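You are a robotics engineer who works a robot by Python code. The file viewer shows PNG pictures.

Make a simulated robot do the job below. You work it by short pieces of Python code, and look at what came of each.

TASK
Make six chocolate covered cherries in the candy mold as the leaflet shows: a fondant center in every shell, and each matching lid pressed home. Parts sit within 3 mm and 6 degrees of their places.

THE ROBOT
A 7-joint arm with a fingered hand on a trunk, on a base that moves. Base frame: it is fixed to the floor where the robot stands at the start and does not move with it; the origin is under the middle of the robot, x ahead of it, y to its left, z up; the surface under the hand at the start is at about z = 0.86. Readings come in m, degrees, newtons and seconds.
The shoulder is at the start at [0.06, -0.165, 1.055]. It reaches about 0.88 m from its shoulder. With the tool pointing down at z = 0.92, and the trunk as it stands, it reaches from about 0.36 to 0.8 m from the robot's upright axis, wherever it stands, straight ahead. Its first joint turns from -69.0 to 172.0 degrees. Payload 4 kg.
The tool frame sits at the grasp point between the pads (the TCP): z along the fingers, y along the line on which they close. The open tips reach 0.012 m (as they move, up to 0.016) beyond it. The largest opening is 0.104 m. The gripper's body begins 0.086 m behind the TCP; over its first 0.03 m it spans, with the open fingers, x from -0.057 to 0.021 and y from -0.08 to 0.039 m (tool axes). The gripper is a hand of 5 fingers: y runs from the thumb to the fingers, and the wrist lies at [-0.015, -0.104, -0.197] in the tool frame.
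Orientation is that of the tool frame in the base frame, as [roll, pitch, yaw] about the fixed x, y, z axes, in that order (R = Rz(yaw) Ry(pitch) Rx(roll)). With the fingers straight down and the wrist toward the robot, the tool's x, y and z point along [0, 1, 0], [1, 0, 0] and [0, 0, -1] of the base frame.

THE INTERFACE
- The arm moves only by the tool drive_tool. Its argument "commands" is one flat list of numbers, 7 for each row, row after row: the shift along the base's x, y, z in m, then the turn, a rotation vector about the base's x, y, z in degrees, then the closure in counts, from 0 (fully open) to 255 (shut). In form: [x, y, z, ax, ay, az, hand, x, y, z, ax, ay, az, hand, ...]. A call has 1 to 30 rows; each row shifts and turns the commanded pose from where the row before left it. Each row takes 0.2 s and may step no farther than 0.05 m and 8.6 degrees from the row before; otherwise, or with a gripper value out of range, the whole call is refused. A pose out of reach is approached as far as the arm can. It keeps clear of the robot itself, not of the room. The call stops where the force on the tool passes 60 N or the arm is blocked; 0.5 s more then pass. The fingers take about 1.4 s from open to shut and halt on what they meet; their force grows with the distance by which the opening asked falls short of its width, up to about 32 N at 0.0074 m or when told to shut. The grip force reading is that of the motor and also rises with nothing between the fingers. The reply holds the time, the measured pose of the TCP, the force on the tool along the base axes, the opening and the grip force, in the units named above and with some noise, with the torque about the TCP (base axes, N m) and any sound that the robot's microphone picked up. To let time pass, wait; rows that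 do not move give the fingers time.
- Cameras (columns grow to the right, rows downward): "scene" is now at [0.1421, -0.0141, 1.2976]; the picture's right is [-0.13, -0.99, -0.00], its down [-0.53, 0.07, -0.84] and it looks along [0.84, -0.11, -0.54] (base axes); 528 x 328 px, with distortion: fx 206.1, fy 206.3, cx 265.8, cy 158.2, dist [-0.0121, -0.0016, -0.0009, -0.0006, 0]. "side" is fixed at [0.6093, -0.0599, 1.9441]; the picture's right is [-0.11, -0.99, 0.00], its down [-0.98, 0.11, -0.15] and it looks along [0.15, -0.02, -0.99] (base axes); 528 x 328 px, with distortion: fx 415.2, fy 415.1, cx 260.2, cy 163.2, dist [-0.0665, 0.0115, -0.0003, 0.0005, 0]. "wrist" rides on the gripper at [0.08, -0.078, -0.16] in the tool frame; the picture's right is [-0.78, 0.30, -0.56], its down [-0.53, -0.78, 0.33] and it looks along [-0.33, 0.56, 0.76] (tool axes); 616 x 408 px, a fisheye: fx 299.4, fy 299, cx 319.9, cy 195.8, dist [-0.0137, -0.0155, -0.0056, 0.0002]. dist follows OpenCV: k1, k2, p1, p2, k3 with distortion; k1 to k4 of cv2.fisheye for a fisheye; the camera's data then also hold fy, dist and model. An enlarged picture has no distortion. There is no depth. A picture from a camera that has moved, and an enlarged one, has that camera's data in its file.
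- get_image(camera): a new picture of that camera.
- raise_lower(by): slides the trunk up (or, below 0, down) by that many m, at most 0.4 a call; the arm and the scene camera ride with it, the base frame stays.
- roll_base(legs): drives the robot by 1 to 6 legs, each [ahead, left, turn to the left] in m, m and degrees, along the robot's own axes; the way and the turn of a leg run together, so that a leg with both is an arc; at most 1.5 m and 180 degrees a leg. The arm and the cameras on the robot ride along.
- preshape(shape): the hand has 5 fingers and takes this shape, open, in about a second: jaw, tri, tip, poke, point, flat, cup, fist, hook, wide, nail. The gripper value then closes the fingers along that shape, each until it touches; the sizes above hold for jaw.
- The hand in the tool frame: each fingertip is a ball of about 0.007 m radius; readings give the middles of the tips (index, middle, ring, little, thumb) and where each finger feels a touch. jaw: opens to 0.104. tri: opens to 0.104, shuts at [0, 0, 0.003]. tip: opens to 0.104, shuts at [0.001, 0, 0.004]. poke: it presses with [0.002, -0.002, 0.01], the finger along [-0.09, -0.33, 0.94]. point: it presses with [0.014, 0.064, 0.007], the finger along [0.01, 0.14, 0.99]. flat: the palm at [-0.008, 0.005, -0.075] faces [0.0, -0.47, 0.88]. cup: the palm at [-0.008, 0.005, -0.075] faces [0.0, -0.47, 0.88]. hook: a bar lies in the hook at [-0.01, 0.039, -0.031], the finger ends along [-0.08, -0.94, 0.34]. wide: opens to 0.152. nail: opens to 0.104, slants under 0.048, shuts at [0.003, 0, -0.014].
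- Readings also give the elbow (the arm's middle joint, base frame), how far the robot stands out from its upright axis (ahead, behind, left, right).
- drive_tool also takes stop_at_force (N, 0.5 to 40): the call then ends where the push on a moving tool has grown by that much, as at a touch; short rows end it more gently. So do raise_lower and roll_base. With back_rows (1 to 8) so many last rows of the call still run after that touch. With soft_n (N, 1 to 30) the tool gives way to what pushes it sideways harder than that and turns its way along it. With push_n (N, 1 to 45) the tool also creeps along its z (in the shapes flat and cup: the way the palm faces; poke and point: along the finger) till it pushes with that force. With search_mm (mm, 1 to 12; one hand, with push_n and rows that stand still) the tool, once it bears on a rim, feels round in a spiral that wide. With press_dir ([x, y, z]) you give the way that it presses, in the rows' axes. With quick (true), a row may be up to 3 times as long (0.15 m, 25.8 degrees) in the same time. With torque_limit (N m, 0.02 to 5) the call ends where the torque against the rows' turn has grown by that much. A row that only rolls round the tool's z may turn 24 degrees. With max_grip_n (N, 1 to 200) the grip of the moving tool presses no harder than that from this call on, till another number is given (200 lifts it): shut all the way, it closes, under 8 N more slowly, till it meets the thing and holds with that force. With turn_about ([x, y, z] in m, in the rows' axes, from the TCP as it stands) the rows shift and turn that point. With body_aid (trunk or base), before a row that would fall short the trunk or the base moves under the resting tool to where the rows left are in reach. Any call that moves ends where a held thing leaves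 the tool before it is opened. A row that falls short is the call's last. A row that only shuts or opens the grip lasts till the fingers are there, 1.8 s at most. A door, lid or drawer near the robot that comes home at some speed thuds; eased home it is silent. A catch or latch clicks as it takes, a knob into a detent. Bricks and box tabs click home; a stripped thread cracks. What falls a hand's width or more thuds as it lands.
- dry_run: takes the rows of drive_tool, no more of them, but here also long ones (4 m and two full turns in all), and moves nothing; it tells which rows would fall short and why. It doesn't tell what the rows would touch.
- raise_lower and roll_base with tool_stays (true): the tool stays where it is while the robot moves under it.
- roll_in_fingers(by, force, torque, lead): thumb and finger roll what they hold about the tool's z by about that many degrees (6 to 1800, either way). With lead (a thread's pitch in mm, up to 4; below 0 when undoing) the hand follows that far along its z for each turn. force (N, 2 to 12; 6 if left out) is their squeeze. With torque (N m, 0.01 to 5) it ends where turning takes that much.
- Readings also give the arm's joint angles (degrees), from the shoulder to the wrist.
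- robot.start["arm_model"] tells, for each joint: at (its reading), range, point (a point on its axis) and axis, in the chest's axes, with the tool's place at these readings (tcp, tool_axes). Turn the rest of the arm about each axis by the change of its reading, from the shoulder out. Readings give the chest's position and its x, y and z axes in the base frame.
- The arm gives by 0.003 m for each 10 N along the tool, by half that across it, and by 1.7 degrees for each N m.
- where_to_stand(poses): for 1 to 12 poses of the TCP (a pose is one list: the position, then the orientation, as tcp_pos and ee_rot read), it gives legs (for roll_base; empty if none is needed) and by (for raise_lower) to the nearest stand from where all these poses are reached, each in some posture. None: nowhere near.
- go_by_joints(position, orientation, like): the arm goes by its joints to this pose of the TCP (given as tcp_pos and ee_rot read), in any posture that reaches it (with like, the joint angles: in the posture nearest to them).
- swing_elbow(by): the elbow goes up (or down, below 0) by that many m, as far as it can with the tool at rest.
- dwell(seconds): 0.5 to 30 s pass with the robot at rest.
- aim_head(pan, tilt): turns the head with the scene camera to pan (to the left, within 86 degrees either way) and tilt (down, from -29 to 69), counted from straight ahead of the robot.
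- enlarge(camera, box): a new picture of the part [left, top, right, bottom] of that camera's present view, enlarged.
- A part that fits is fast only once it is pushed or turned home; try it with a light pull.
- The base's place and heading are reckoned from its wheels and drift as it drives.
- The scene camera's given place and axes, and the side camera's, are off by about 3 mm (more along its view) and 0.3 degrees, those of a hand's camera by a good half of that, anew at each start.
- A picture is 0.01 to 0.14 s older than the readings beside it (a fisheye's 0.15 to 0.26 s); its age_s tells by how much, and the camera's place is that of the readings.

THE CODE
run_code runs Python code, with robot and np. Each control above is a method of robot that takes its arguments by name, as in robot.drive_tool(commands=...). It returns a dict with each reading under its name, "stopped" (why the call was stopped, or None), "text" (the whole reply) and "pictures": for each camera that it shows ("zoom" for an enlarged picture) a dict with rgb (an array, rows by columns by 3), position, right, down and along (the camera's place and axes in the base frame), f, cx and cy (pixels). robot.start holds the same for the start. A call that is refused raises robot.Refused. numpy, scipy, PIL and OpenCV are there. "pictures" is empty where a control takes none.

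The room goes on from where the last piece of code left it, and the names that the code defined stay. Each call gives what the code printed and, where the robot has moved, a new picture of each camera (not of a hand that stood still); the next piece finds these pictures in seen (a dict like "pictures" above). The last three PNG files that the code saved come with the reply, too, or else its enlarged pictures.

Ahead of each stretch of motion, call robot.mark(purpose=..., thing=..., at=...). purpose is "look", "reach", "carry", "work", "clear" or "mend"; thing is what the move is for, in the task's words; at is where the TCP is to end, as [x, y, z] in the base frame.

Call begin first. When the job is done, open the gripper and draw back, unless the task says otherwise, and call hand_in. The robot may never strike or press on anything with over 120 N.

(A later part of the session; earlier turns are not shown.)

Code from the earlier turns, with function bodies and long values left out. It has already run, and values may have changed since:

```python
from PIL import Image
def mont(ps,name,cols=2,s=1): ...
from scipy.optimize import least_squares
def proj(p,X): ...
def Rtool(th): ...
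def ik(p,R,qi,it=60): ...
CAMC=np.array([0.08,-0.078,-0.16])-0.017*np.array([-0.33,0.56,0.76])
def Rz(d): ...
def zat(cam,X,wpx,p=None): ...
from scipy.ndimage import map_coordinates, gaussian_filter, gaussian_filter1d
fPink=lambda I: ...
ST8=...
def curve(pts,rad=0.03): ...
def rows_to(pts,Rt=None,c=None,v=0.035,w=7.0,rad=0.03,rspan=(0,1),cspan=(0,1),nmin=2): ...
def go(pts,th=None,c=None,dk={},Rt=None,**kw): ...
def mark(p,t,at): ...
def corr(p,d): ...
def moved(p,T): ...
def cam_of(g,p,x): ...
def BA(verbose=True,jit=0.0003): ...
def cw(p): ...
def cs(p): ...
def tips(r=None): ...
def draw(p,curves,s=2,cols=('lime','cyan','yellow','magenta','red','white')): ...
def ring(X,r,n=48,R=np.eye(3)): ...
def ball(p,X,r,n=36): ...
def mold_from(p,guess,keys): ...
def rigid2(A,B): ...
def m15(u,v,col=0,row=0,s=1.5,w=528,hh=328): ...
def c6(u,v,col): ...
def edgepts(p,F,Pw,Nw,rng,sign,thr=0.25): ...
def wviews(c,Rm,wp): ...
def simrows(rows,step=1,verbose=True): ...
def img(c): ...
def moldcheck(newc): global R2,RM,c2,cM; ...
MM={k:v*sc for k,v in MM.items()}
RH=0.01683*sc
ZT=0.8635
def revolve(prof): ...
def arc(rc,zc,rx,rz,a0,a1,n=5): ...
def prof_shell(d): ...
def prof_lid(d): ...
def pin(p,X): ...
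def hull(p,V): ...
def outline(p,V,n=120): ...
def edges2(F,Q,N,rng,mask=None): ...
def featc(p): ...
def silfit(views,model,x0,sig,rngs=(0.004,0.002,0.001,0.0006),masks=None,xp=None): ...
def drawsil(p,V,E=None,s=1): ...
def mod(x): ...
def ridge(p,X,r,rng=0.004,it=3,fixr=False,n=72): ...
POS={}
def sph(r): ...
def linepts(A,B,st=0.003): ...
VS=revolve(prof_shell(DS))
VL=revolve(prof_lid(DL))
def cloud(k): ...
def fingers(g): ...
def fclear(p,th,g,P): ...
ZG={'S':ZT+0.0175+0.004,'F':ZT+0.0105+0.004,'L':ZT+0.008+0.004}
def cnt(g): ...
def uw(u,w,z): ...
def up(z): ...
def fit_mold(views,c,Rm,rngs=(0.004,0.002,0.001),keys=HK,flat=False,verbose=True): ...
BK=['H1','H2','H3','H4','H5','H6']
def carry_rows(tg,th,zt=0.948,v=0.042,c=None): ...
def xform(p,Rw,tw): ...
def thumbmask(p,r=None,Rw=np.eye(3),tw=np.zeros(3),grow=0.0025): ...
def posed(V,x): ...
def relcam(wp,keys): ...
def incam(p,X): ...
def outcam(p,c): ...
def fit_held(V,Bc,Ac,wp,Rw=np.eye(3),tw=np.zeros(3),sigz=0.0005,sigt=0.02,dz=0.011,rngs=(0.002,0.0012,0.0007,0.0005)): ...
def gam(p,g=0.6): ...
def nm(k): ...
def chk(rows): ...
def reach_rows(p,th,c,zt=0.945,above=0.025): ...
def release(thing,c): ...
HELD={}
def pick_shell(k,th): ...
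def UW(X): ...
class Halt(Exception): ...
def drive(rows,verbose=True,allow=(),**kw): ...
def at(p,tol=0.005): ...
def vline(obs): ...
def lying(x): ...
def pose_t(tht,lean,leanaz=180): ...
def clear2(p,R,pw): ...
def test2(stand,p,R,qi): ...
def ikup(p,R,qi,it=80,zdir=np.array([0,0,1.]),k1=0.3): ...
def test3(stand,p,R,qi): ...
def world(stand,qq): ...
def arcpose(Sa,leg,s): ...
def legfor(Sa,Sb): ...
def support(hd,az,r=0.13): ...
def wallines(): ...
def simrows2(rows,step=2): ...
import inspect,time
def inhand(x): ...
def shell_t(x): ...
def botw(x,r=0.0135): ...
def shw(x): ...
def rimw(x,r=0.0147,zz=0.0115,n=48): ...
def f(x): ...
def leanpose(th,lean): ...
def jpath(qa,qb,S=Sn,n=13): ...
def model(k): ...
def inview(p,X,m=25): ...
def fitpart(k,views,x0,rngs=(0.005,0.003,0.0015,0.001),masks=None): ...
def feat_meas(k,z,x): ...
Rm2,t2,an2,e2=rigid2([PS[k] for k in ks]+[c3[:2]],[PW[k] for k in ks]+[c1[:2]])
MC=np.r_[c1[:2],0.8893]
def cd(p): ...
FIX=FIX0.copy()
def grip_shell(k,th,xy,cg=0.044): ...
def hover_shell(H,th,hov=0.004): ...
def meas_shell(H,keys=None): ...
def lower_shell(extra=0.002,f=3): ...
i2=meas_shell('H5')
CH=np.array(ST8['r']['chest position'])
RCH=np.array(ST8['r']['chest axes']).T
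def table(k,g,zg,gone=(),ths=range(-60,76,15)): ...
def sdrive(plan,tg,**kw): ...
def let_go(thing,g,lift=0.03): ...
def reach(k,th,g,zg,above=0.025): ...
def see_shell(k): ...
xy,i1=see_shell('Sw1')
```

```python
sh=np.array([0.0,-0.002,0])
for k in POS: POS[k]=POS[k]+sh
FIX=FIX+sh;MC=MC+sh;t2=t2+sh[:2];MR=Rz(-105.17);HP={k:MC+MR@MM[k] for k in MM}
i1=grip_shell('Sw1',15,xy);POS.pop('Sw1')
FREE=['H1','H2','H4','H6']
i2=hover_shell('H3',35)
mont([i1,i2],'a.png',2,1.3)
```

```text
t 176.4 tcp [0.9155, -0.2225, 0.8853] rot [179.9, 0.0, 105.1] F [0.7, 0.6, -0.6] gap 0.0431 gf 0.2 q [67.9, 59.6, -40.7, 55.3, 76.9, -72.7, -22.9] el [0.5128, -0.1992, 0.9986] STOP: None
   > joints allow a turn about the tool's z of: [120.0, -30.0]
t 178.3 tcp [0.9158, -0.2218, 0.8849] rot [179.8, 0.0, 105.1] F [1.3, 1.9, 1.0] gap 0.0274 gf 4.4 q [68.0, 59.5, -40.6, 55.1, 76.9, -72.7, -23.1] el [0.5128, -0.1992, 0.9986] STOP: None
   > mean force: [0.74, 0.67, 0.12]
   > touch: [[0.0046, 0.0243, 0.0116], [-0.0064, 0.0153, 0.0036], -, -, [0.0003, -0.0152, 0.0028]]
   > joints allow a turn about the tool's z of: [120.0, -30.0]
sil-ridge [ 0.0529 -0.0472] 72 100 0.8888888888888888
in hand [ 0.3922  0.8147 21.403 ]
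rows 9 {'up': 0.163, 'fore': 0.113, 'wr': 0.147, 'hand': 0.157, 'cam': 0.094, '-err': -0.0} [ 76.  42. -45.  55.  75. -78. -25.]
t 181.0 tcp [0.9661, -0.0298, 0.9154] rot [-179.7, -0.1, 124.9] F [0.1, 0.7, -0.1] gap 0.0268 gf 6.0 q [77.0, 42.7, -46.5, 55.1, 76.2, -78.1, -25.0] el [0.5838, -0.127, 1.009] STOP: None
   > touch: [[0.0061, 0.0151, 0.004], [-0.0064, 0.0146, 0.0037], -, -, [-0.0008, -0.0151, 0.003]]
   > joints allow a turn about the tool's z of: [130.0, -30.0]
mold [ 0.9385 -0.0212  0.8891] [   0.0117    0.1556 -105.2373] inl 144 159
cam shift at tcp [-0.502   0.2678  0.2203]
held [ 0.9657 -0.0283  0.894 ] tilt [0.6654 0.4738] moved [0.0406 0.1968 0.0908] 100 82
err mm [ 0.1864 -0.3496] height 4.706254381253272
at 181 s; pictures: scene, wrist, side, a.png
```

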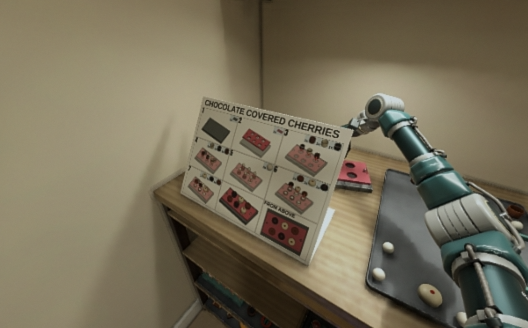

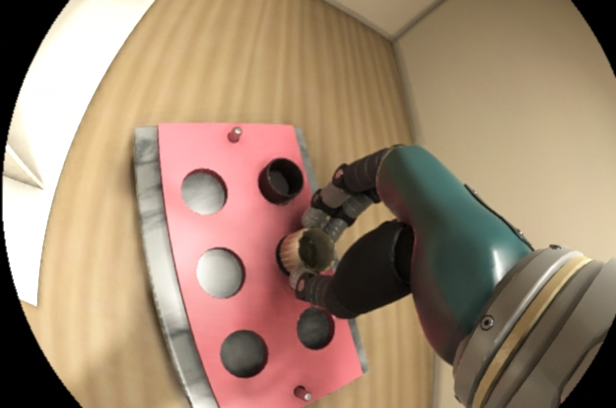

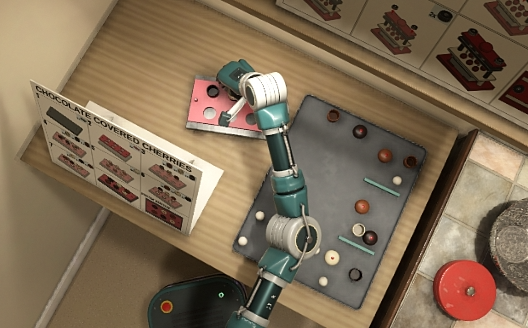

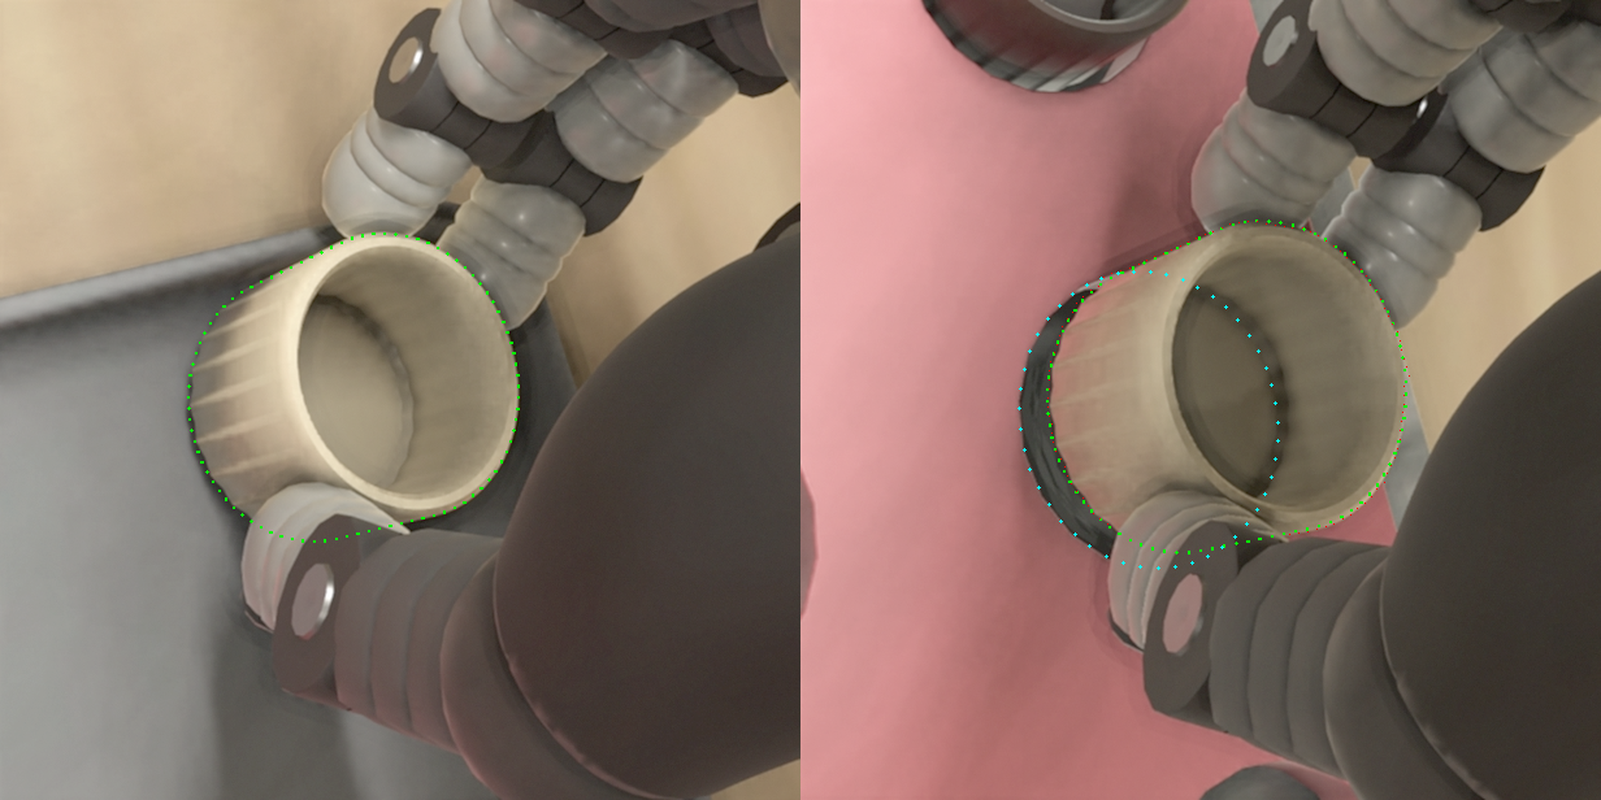

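```python
off=lower_shell()
i2=meas_shell('H3')
assert abs(off)<0.0015 and np.linalg.norm(HELD['err'])<0.002
let_go('white shell',0.042)
reach('Sm1',30,0.044,ZG['S'])
xy,i1=see_shell('Sm1')
mont([i2,i1,gam(zat('side',MC,110))['rgb']],'a.png',3,1)
```

```text
t 183.1 tcp [0.9664, -0.0302, 0.9017] rot [-179.5, 0.0, 125.0] F [0.6, 0.4, -0.5] gap 0.0268 gf 5.8 q [75.5, 42.7, -46.2, 55.1, 76.1, -77.0, -25.5] el [0.5822, -0.1268, 1.0002] STOP: stopped in row 6: the force on the tool changed by as much as was asked; the commanded pose now lies on the row's line, as far along as the tool got
   > touch: [[0.0074, 0.015, 0.0032], [-0.007, 0.0147, 0.0039], -, -, [-0.0011, -0.0165, 0.0034]]
   > joints allow a turn about the tool's z of: [130.0, -30.0]
   > stopped in row 6: the force on the tool changed by as much as was asked; the commanded pose now lies on the row's line, as far along as the tool got
seat z 0.9023937456187467 off -0.6937456187467994
mold [ 0.9381 -0.0207  0.889 ] [   0.2554    0.2707 -105.1604] inl 127 150
cam shift at tcp [-0.1151 -0.2742  0.1757]
held [ 0.9663 -0.0291  0.8807] tilt [0.151  1.0159] moved [-0.2047 -0.0876  0.2321] 77 66
err mm [-0.4347  0.4828] height -8.637803015789647
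t 185.3 tcp [0.9652, -0.0311, 0.9325] rot [-179.7, 0.0, 124.9] F [0.5, 0.4, 0.2] gap 0.043 gf 0.0 q [78.8, 42.1, -45.9, 54.1, 75.7, -80.0, -25.2] el [0.5883, -0.1242, 1.0151] STOP: None
   > joints allow a turn about the tool's z of: [130.0, -30.0]
rows 9 {'up': 0.163, 'fore': 0.113, 'wr': 0.151, 'hand': 0.161, 'cam': 0.093, '-err': -0.0} [ 79.  59. -40.  35.  83. -84. -53.]
t 188.3 tcp [0.8824, -0.2832, 0.9098] rot [179.8, 0.0, 119.9] F [0.3, -0.6, 0.2] gap 0.0446 gf 0.1 q [78.0, 58.5, -39.5, 36.0, 82.3, -84.2, -52.5] el [0.5232, -0.1963, 1.0293] STOP: None
   > joints allow a turn about the tool's z of: [140.0, -10.0]
seen [ 0.1619 -0.9707] [ 0.2134 -0.9357] 63 106 0.7638888888888888
at 188 s; pictures: scene, wrist, side, a.png
```

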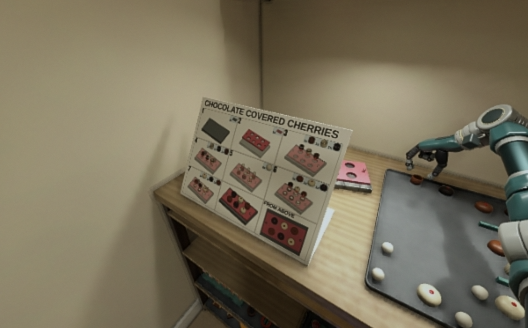

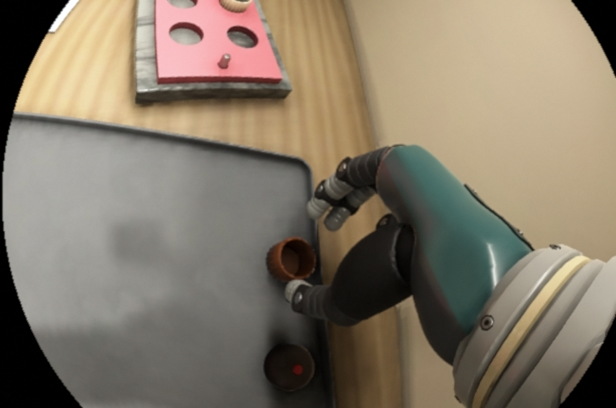

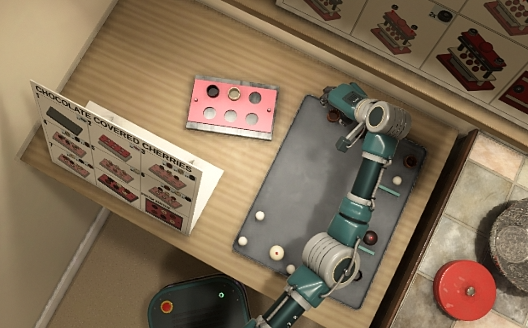

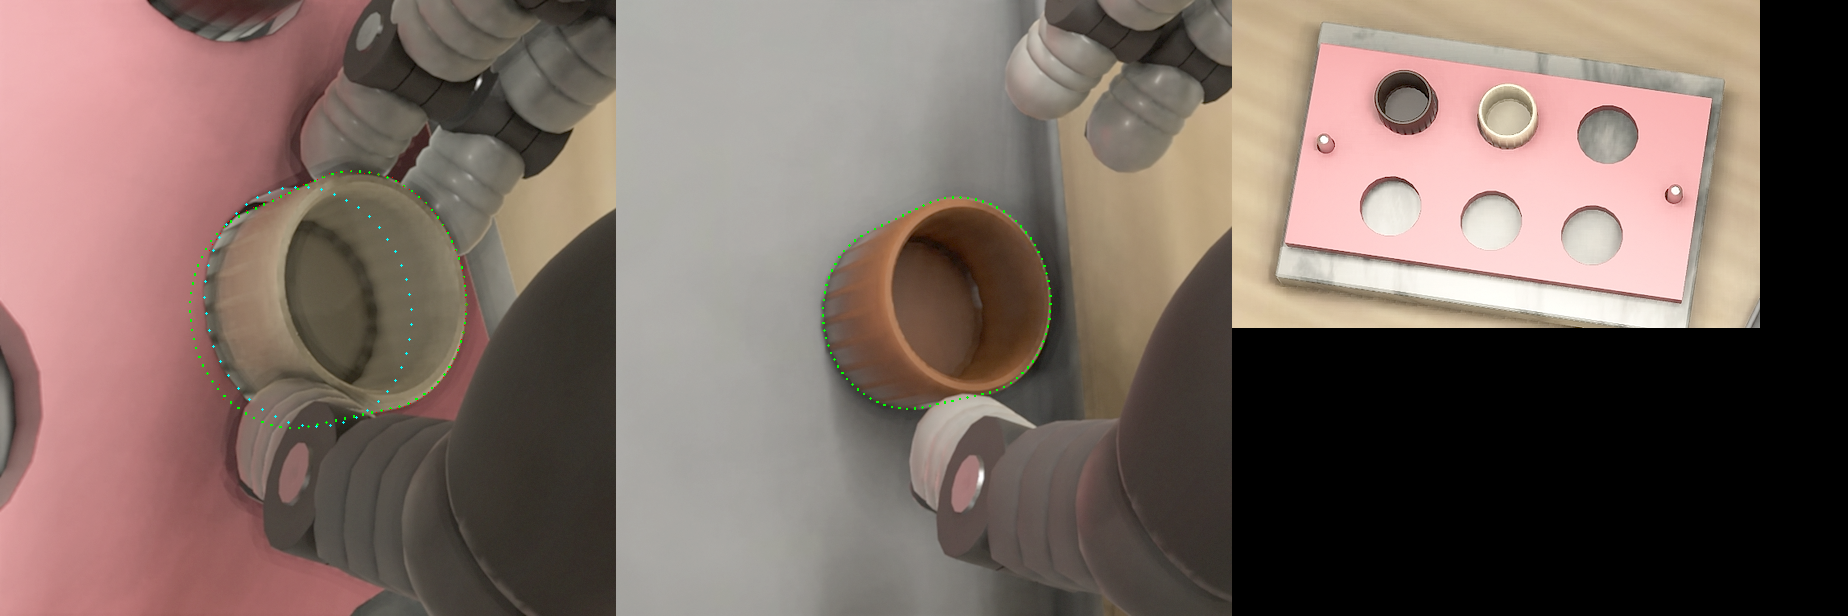

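```python
def cyl(c,r,z0,z1,n=24):
    an=np.linspace(0,2*np.pi,n,endpoint=False);return np.vstack([np.c_[c[0]+r*np.cos(an),c[1]+r*np.sin(an),np.full(n,zz)] for zz in np.linspace(z0,z1,5)])
def mtable(H,g,z,shells,lids=(),ths=range(-5,76,10)):
    P=np.vstack([cyl(HP[k],0.004,0.889,0.903) for k in('h1','h2')]+[cyl(HP[k],0.016,0.889,0.904) for k in shells if k!=H]+[VL+np.r_[HP[k][:2],0.9] for k in lids if k!=H]);p=np.r_[HP[H][:2],z];out=[]
    for th in ths:
        qq,e,pts=ik(RCH.T@(p-CH),RCH.T@Rtool(th),[78,42,-46,55,76,-78,-25],it=14);c=clear2(p,Rtool(th),pts@RCH.T+CH)
        out.append('%d:%.0f/%.0f%s'%(th,fclear(p,th,g,P)*1e3,min(c[j] for j in('up','fore','wr','hand','cam','wallB'))*1e3,'!' if e>1e-3 else ''))
    print(H,' '.join(out))
mtable('H1',0.042,0.9034,['H5','H3'])
mtable('H6',0.042,0.9034,['H5','H3','H1'])
mtable('H4',0.042,0.9034,['H5','H3','H1','H6'])
mtable('H2',0.042,0.9034,['H5','H3','H1','H6','H4'])
```

```text
H1 -5:22/110 5:16/107 15:10/107 25:4/111 35:1/122 45:1/122 55:3/108 65:3/91 75:-1/85!
H6 -5:-1/17 5:-1/26 15:2/26 25:6/29 35:7/36 45:3/45 55:2/57 65:4/71 75:10/88
H4 -5:-1/36 5:-1/42 15:2/42 25:6/45 35:7/52 45:4/63 55:3/79 65:3/98 75:-1/118
H2 -5:-1/61 5:-1/58 15:2/59 25:6/68 35:7/82 45:4/100 55:3/120 65:3/140 75:-1/128
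at 188 s; pictures: none, as the robot has not moved
```

```python
ZG['S']=0.8866
i1=grip_shell('Sm1',30,xy);POS.pop('Sm1')
FREE=['H2','H4','H6']
i2=hover_shell('H1',12)
mont([i1,i2],'a.png',2,1.3)
```

```text
t 189.1 tcp [0.8831, -0.2834, 0.8882] rot [179.7, 0.0, 119.9] F [-0.1, 0.3, 0.4] gap 0.0446 gf 0.2 q [74.1, 58.9, -38.3, 36.7, 83.6, -82.1, -53.4] el [0.5203, -0.1993, 1.0165] STOP: None
   > joints allow a turn about the tool's z of: [140.0, -10.0]
t 190.8 tcp [0.8829, -0.2836, 0.8882] rot [179.8, 0.0, 119.9] F [-0.2, -1.1, 0.6] gap 0.0266 gf 4.3 q [74.2, 58.9, -38.3, 36.7, 83.5, -82.1, -53.4] el [0.5192, -0.1982, 1.0201] STOP: None
   > mean force: [-0.21, 0.01, 0.12]
   > touch: [[0.0062, 0.0153, 0.0028], [-0.0076, 0.0145, 0.0039], -, -, [0.0019, -0.0161, 0.0018]]
   > joints allow a turn about the tool's z of: [140.0, -10.0]
sil-ridge [-0.2049  0.0692] 56 97 0.6388888888888888
in hand [ 0.3503 -0.6289 24.698 ]
rows 9 {'up': 0.206, 'fore': 0.131, 'wr': 0.138, 'hand': 0.148, 'cam': 0.101, '-err': -0.0} [ 73.  51. -46.  66.  66. -76.   0.]
t 193.0 tcp [0.9493, -0.0845, 0.9167] rot [-179.7, 0.0, 102.2] F [0.3, -0.6, 0.4] gap 0.0245 gf 6.0 q [73.9, 51.2, -47.7, 66.6, 67.1, -75.3, 0.3] el [0.5513, -0.163, 1.0013] STOP: None
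   > touch: [[0.0062, 0.0149, 0.0038], [-0.0061, 0.0139, 0.0041], -, -, [0.0015, -0.0146, 0.0036]]
   > joints allow a turn about the tool's z of: [110.0, -50.0]
mold [ 0.9373 -0.0223  0.8898] [   2.4133    0.0529 -105.4012] inl 139 151
cam shift at tcp [ 1.954   1.0216 -1.612 ]
held [ 0.9497 -0.0825  0.8925] tilt [0.6207 2.0455] moved [-0.1879  0.4549 -0.2681] 99 71
err mm [ 1.5028 -0.1986] height 3.2432428138562397
at 193 s; pictures: scene, wrist, side, a.png
```

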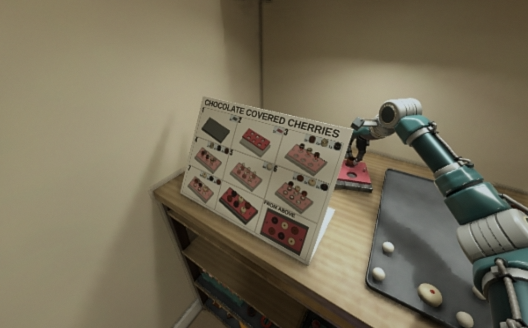

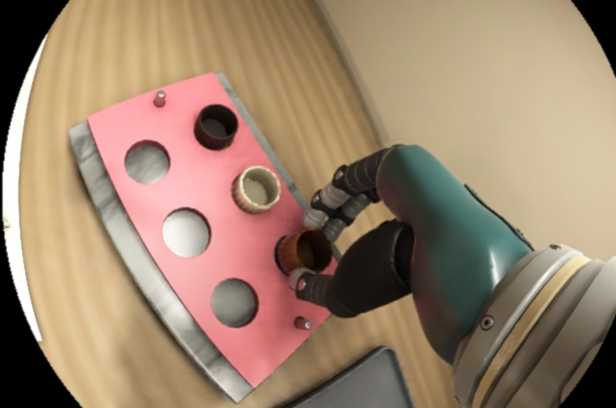

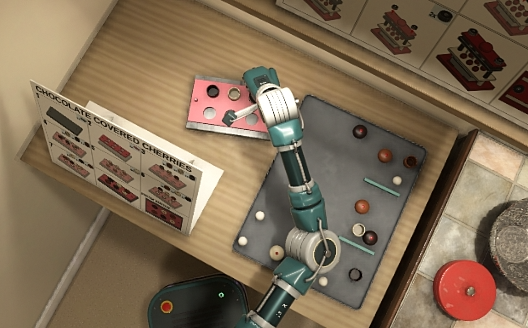

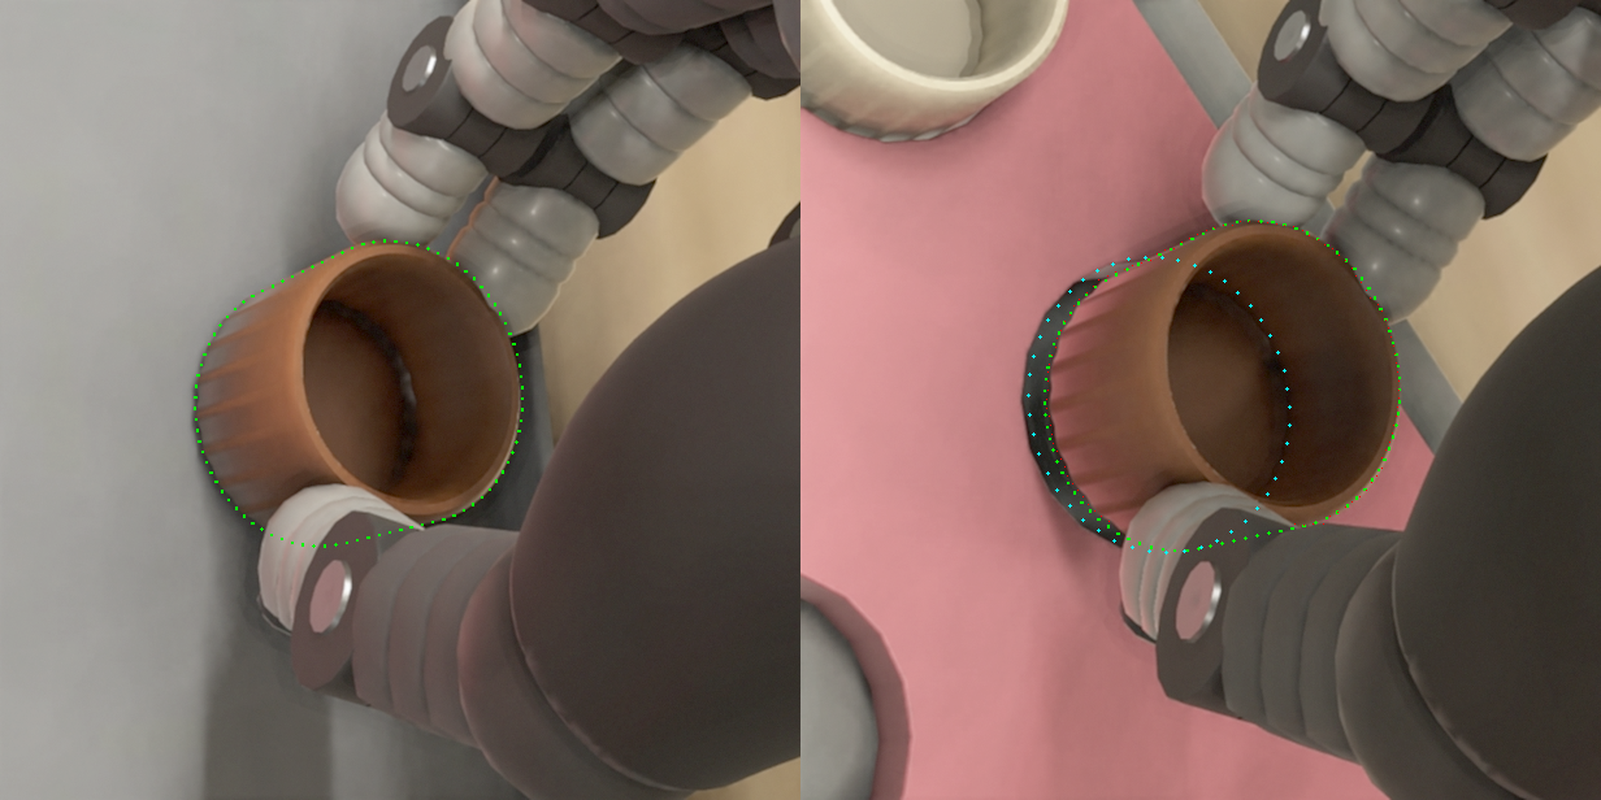

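```python
def relcam(wp,keys):
    vs=[]
    for k in keys:
        u,v=proj(cw(wp),HP[k])
        if 30<u<590 and 20<v<400: vs.append(cw(zat('wrist',HP[k],95,wp)))
    c_,R_=fit_mold(vs,MC,MR,keys=keys,flat=True);Rw=MR@R_.T;tw=MC-Rw@c_
    print('cam shift at tcp',(Rw@ST8['tcp']+tw-ST8['tcp'])*1e3)
    return Rw,tw
i2=meas_shell('H1');Image.fromarray(i2).resize((900,900)).save('a.png')
```

```text
mold [ 0.9372 -0.0224  0.8893] [   0.        0.     -105.3857] inl 116 150
cam shift at tcp [0.999  1.3571 0.    ]
held [ 0.9497 -0.0824  0.8941] tilt [ 0.0114 -0.2369] moved [-0.2067  0.4128 -0.2712] 99 71
err mm [ 1.5645 -0.2663] height 4.811634485641592
at 193 s; pictures: a.png
```

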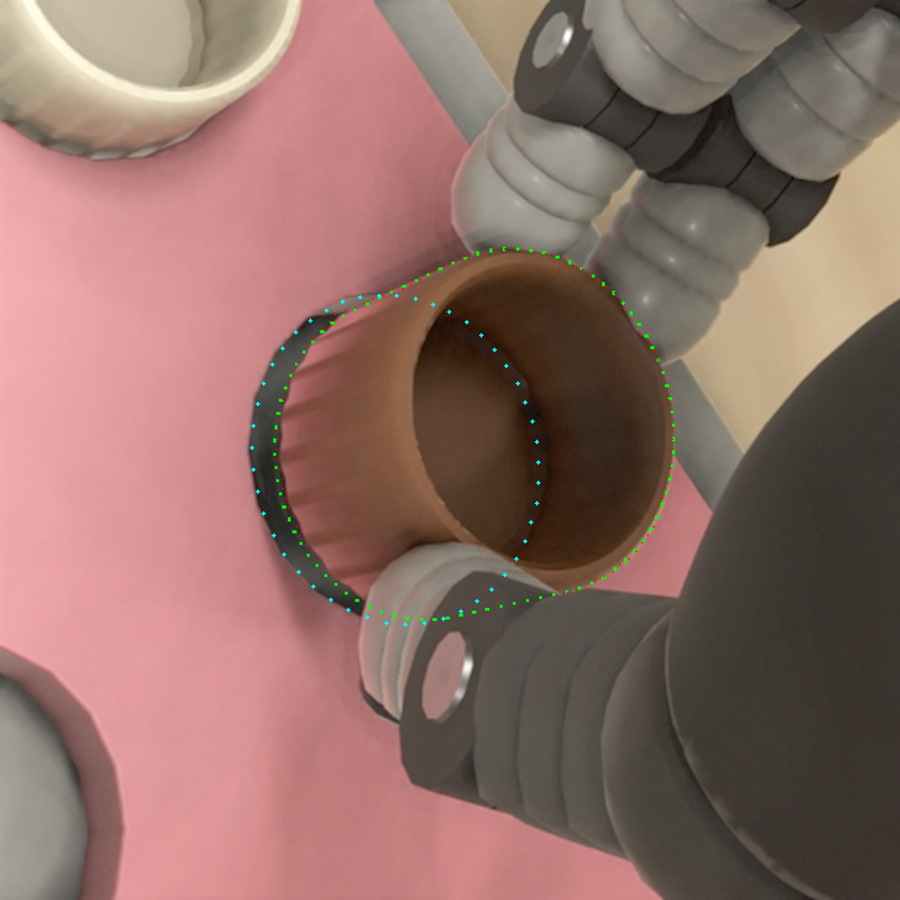

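```python
off=lower_shell(extra=0.003)
i2=meas_shell('H1');Image.fromarray(i2).resize((900,900)).save('a.png')
```

```text
t 195.0 tcp [0.9519, -0.0836, 0.9059] rot [-179.7, 0.0, 102.3] F [0.0, 0.4, 1.4] gap 0.0245 gf 5.8 q [72.5, 51.1, -47.6, 66.5, 66.9, -73.9, 0.2] el [0.5555, -0.165, 0.9968] STOP: stopped in row 6: the force on the tool changed by as much as was asked; the commanded pose now lies on the row's line, as far along as the tool got
   > touch: [[0.0061, 0.0149, 0.004], [-0.0056, 0.0136, 0.0037], -, -, [0.0004, -0.0158, 0.0031]]
   > joints allow a turn about the tool's z of: [110.0, -50.0]
   > stopped in row 6: the force on the tool changed by as much as was asked; the commanded pose now lies on the row's line, as far along as the tool got
seat z 0.9035883655143584 off 2.311634485641645
mold [ 0.938  -0.0211  0.8893] [   0.        0.     -105.2897] inl 115 135
cam shift at tcp [0.1011 0.0605 0.    ]
held [ 0.9511 -0.0823  0.8808] tilt [-0.2467  0.2846] moved [-0.5111  0.2807  0.0838] 68 62
err mm [ 0.1085 -0.3602] height -8.526368666105121
at 195 s; pictures: scene, wrist, side, a.png
```

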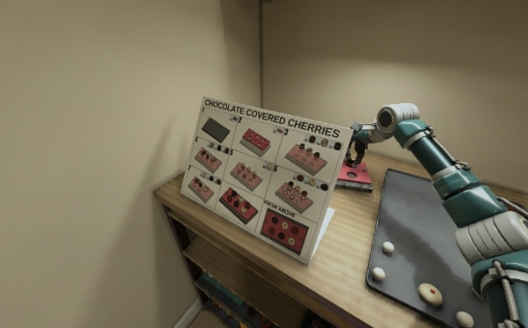

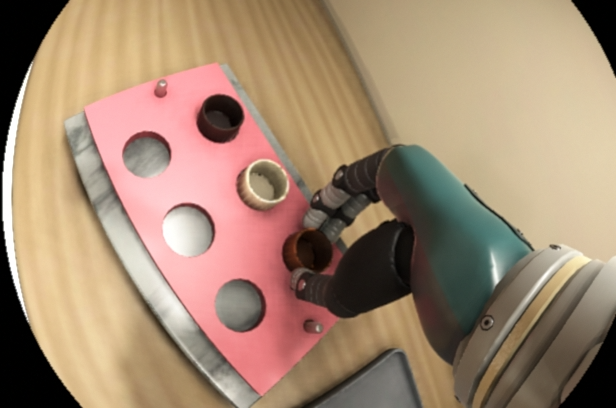

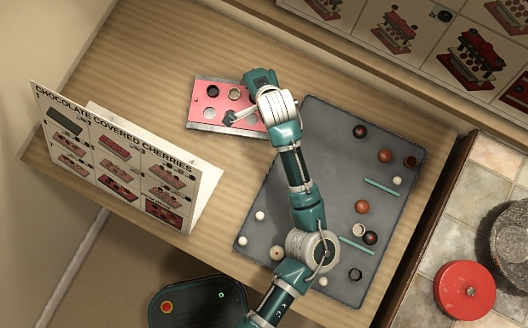

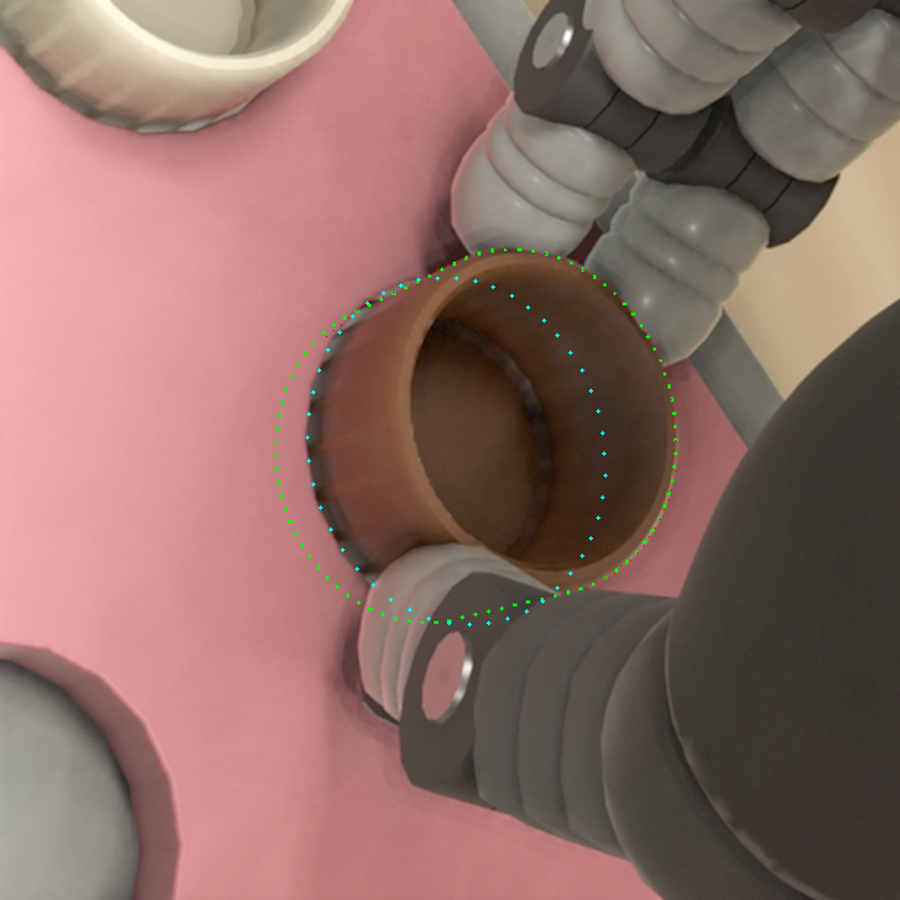

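```python
r_=robot.get_image(camera='wrist');print({k:v for k,v in r_.items() if k not in('pictures','text')})
wp=r_['pictures']['wrist'];print(wp['position']-ST8['R']@CAMC,ST8['tcp'])
let_go('milk shell',0.044)
reach('Sm2',-15,0.044,ZG['S'])
xy,i1=see_shell('Sm2')
mont([i1,gam(zat('side',MC,110))['rgb']],'a.png',2,1.3)
```

```text
{'stopped': None, 'taken': ''}
[ 0.9615 -0.0866  0.8912] [ 0.9519 -0.0836  0.9059]
t 197.3 tcp [0.9523, -0.0841, 0.9336] rot [-179.7, 0.0, 102.3] F [-0.7, 0.0, -0.6] gap 0.0428 gf 0.1 q [76.0, 50.2, -47.1, 65.2, 66.7, -77.3, -0.4] el [0.5593, -0.1594, 1.0107] STOP: None
   > joints allow a turn about the tool's z of: [110.0, -40.0]
rows 13 {'up': 0.204, 'fore': 0.131, 'wr': 0.142, 'hand': 0.152, 'cam': 0.101, '-err': -0.0} [ 58.  88. -42.  51.  90. -67. -19.]
t 200.4 tcp [0.7327, -0.4676, 0.9099] rot [-180.0, 0.1, 74.8] F [-0.1, -0.4, 0.1] gap 0.0428 gf 0.0 q [53.8, 88.2, -38.7, 52.4, 90.4, -65.6, -17.9] el [0.3692, -0.2666, 1.0504] STOP: None
   > joints allow a turn about the tool's z of: [110.0, -20.0]
seen [ 1.5434 -0.0402] [ 1.8539 -0.3091] 74 120 0.9027777777777778
at 200 s; pictures: scene, wrist, side, a.png
```

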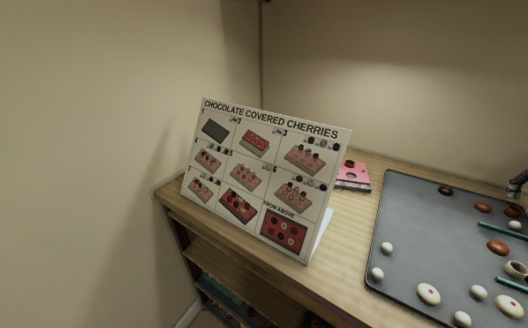

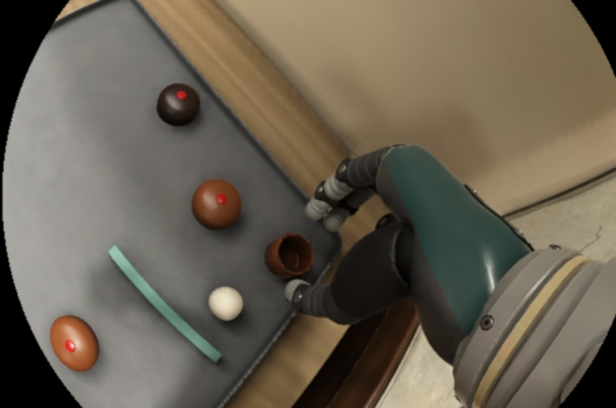

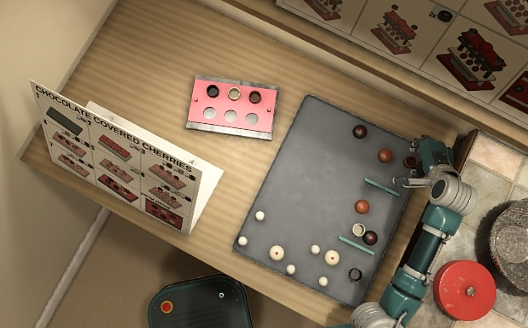

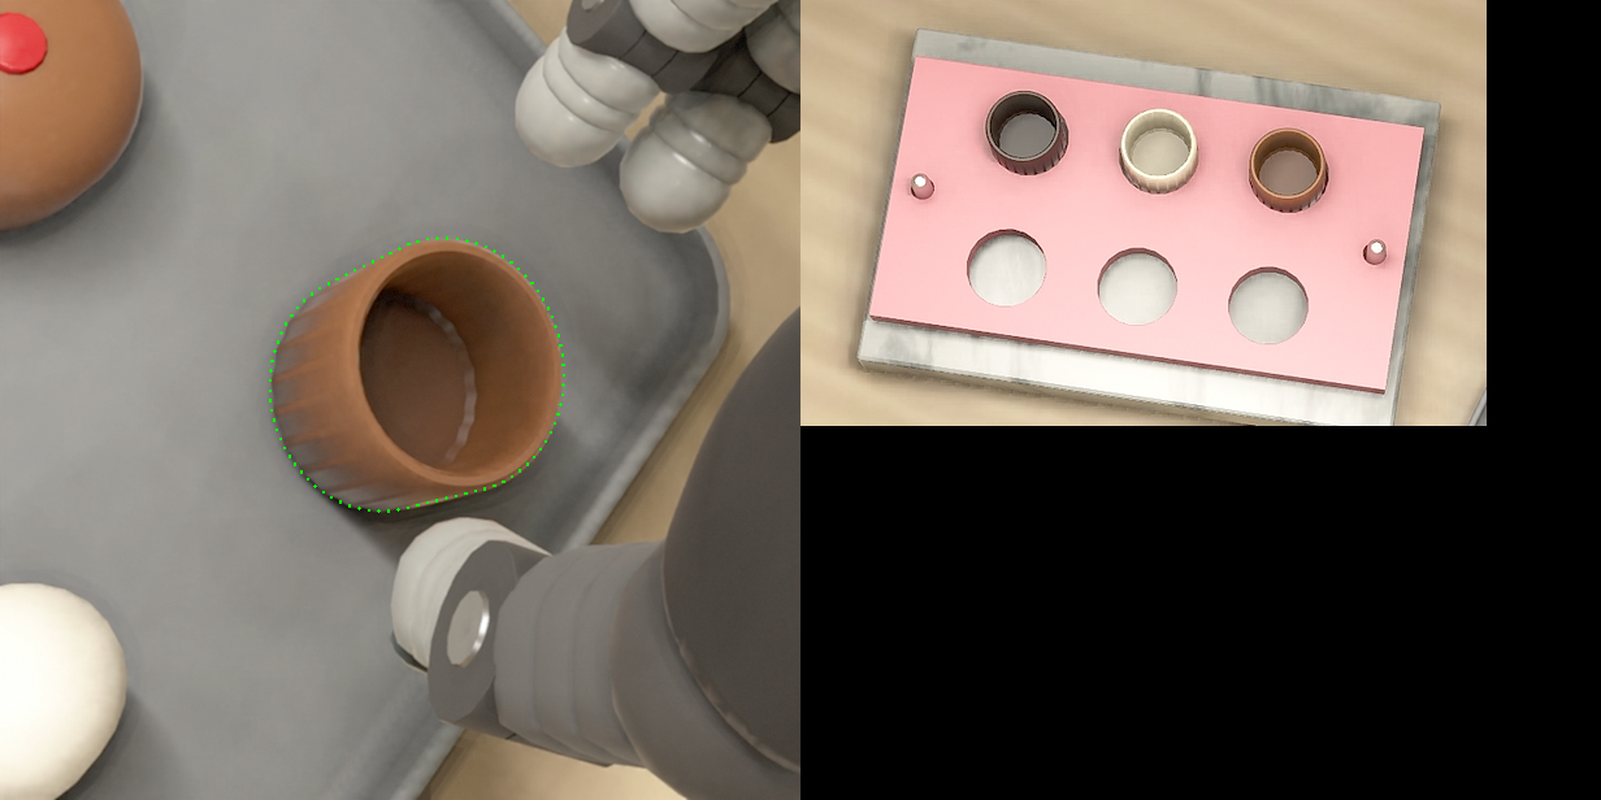

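```python
def note_parts(ks):
    wp=img('wrist')
    for k in ks:
        X=np.r_[POS[k][:2],0.875]
        if not inview(cw(wp),X,45): print(k,'out');continue
        z=cw(zat('wrist',X,100,wp));x,inf=fitpart(k,[z],POS[k],(0.004,0.002,0.001));x2,il=feat_meas(k,z,x)
        print(k,((x-POS[k][:2])*1e3).round(1),inf['inl'],((x2-POS[k][:2])*1e3).round(1),round(il,2));VPART.setdefault(k,[]).append(z)
        if il>0.5: POS[k][:2]=x2
VPART={}
note_parts(['Lm1','Ld1','F1','Lm2'])
wp=img('wrist');print((wp['position']-ST8['tcp'])@ST8['R'])
def fit_arcs(views,free,rngs=(0.003,0.0015,0.0008),skip=(),half=65):
    c=MC.copy();Rm=MR.copy();Fs=[gaussian_filter(fPink(p['rgb'].astype(float)),0.7) for p in views]
    for rng in rngs:
        dat=[]
        for p,F in zip(views,Fs):
            for k in BK:
                if k in skip: continue
                C_=c+Rm@MM[k];v=p['position']-C_;a0=np.arctan2(v[1],v[0])
                an=np.linspace(0,2*np.pi,40,endpoint=False) if k in free else a0+np.radians(np.linspace(-half,half,19))
                D=np.c_[np.cos(an),np.sin(an),0*an];E,ok=edgepts(p,F,C_+D*RH,D,rng,1)
                for X in E[ok]: dat.append(np.r_[X[:2],MM[k][:2],BK.index(k)])
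        dat=np.array(dat)
        def f(x):
            R2=(Rz(np.degrees(x[2]))@Rm)[:2,:2];return np.r_[(np.linalg.norm(dat[:,:2]-c[:2]-x[:2]-dat[:,2:4]@R2.T,axis=1)-RH)*1e3,x[2]/0.02]
        s=least_squares(f,np.zeros(3),loss='cauchy',f_scale=max(0.15,rng*150),x_scale=[1e-3,1e-3,1e-2]);res=f(s.x)[:-1]
        c=c+np.r_[s.x[:2],0];Rm=Rz(np.degrees(s.x[2]))@Rm
    print('arcs',c.round(4),round(float(np.degrees(np.arctan2(Rm[1,0],Rm[0,0]))),2),(np.abs(res)<0.3).sum(),len(res),{k:(int((dat[:,4]==i).sum()),round(float(np.median(res[dat[:,4]==i])),2)) for i,k in enumerate(BK) if (dat[:,4]==i).any()})
    return c,Rm
def relcam(wp,keys):
    vs=[]
    for k in BK:
        u,v=proj(cw(wp),HP[k])
        if 30<u<590 and 20<v<400: vs.append(cw(zat('wrist',HP[k],95,wp)))
    c_,R_=fit_arcs(vs,keys);Rw=MR@R_.T;tw=MC-Rw@c_
    print('cam shift at tcp',(Rw@ST8['tcp']+tw-ST8['tcp'])*1e3)
    return Rw,tw
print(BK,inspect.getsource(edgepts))
i1=grip_shell('Sm2',-15,xy);POS.pop('Sm2')
FREE=['H2','H4']
i2=hover_shell('H6',42)
mont([i1,i2],'a.png',2,1.3)
```

```text
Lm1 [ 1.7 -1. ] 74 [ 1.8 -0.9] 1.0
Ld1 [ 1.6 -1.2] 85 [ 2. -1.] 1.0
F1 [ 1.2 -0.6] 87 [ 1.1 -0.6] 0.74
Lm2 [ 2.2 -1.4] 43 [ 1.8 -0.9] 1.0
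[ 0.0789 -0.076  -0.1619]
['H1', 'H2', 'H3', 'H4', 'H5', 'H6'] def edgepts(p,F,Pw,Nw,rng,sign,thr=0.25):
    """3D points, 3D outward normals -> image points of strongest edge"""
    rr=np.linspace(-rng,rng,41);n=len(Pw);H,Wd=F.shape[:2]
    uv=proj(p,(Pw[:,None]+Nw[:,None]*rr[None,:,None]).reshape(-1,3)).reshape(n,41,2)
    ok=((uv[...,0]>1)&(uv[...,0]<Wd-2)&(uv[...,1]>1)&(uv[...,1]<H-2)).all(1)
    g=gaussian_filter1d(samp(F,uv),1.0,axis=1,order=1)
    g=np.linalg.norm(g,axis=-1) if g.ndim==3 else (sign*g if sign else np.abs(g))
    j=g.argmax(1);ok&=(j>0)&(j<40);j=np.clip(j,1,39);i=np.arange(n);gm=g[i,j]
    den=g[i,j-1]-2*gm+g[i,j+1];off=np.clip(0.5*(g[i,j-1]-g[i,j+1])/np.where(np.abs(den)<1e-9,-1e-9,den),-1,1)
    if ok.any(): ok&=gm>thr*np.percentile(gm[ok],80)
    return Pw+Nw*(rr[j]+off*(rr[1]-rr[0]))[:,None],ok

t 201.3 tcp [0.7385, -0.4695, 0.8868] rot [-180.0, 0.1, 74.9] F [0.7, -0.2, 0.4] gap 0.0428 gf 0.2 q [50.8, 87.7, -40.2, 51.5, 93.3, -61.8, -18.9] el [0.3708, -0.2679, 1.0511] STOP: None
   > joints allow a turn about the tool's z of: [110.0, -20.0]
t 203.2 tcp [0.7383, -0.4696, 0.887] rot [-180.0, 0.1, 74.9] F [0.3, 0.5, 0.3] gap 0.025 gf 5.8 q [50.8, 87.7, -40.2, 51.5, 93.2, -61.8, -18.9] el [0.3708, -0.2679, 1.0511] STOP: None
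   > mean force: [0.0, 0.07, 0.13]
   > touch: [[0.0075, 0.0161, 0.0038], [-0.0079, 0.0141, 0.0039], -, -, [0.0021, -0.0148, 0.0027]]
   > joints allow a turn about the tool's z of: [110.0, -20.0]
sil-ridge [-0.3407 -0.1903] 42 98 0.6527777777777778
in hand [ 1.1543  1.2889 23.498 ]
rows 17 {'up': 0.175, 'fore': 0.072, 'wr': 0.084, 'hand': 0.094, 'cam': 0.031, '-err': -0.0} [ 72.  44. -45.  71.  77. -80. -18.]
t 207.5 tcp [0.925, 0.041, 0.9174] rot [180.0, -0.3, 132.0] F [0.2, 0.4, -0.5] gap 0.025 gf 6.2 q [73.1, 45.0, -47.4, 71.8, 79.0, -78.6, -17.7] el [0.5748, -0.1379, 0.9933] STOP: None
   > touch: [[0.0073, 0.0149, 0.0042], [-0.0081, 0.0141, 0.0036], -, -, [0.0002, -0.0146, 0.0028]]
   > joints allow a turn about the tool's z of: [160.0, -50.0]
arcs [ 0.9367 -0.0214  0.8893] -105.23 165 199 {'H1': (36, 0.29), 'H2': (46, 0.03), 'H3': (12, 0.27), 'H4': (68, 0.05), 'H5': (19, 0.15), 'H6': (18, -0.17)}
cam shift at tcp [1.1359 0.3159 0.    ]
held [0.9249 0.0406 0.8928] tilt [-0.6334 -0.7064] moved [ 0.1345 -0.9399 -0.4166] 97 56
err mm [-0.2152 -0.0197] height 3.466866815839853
at 208 s; pictures: scene, wrist, side, a.png
```

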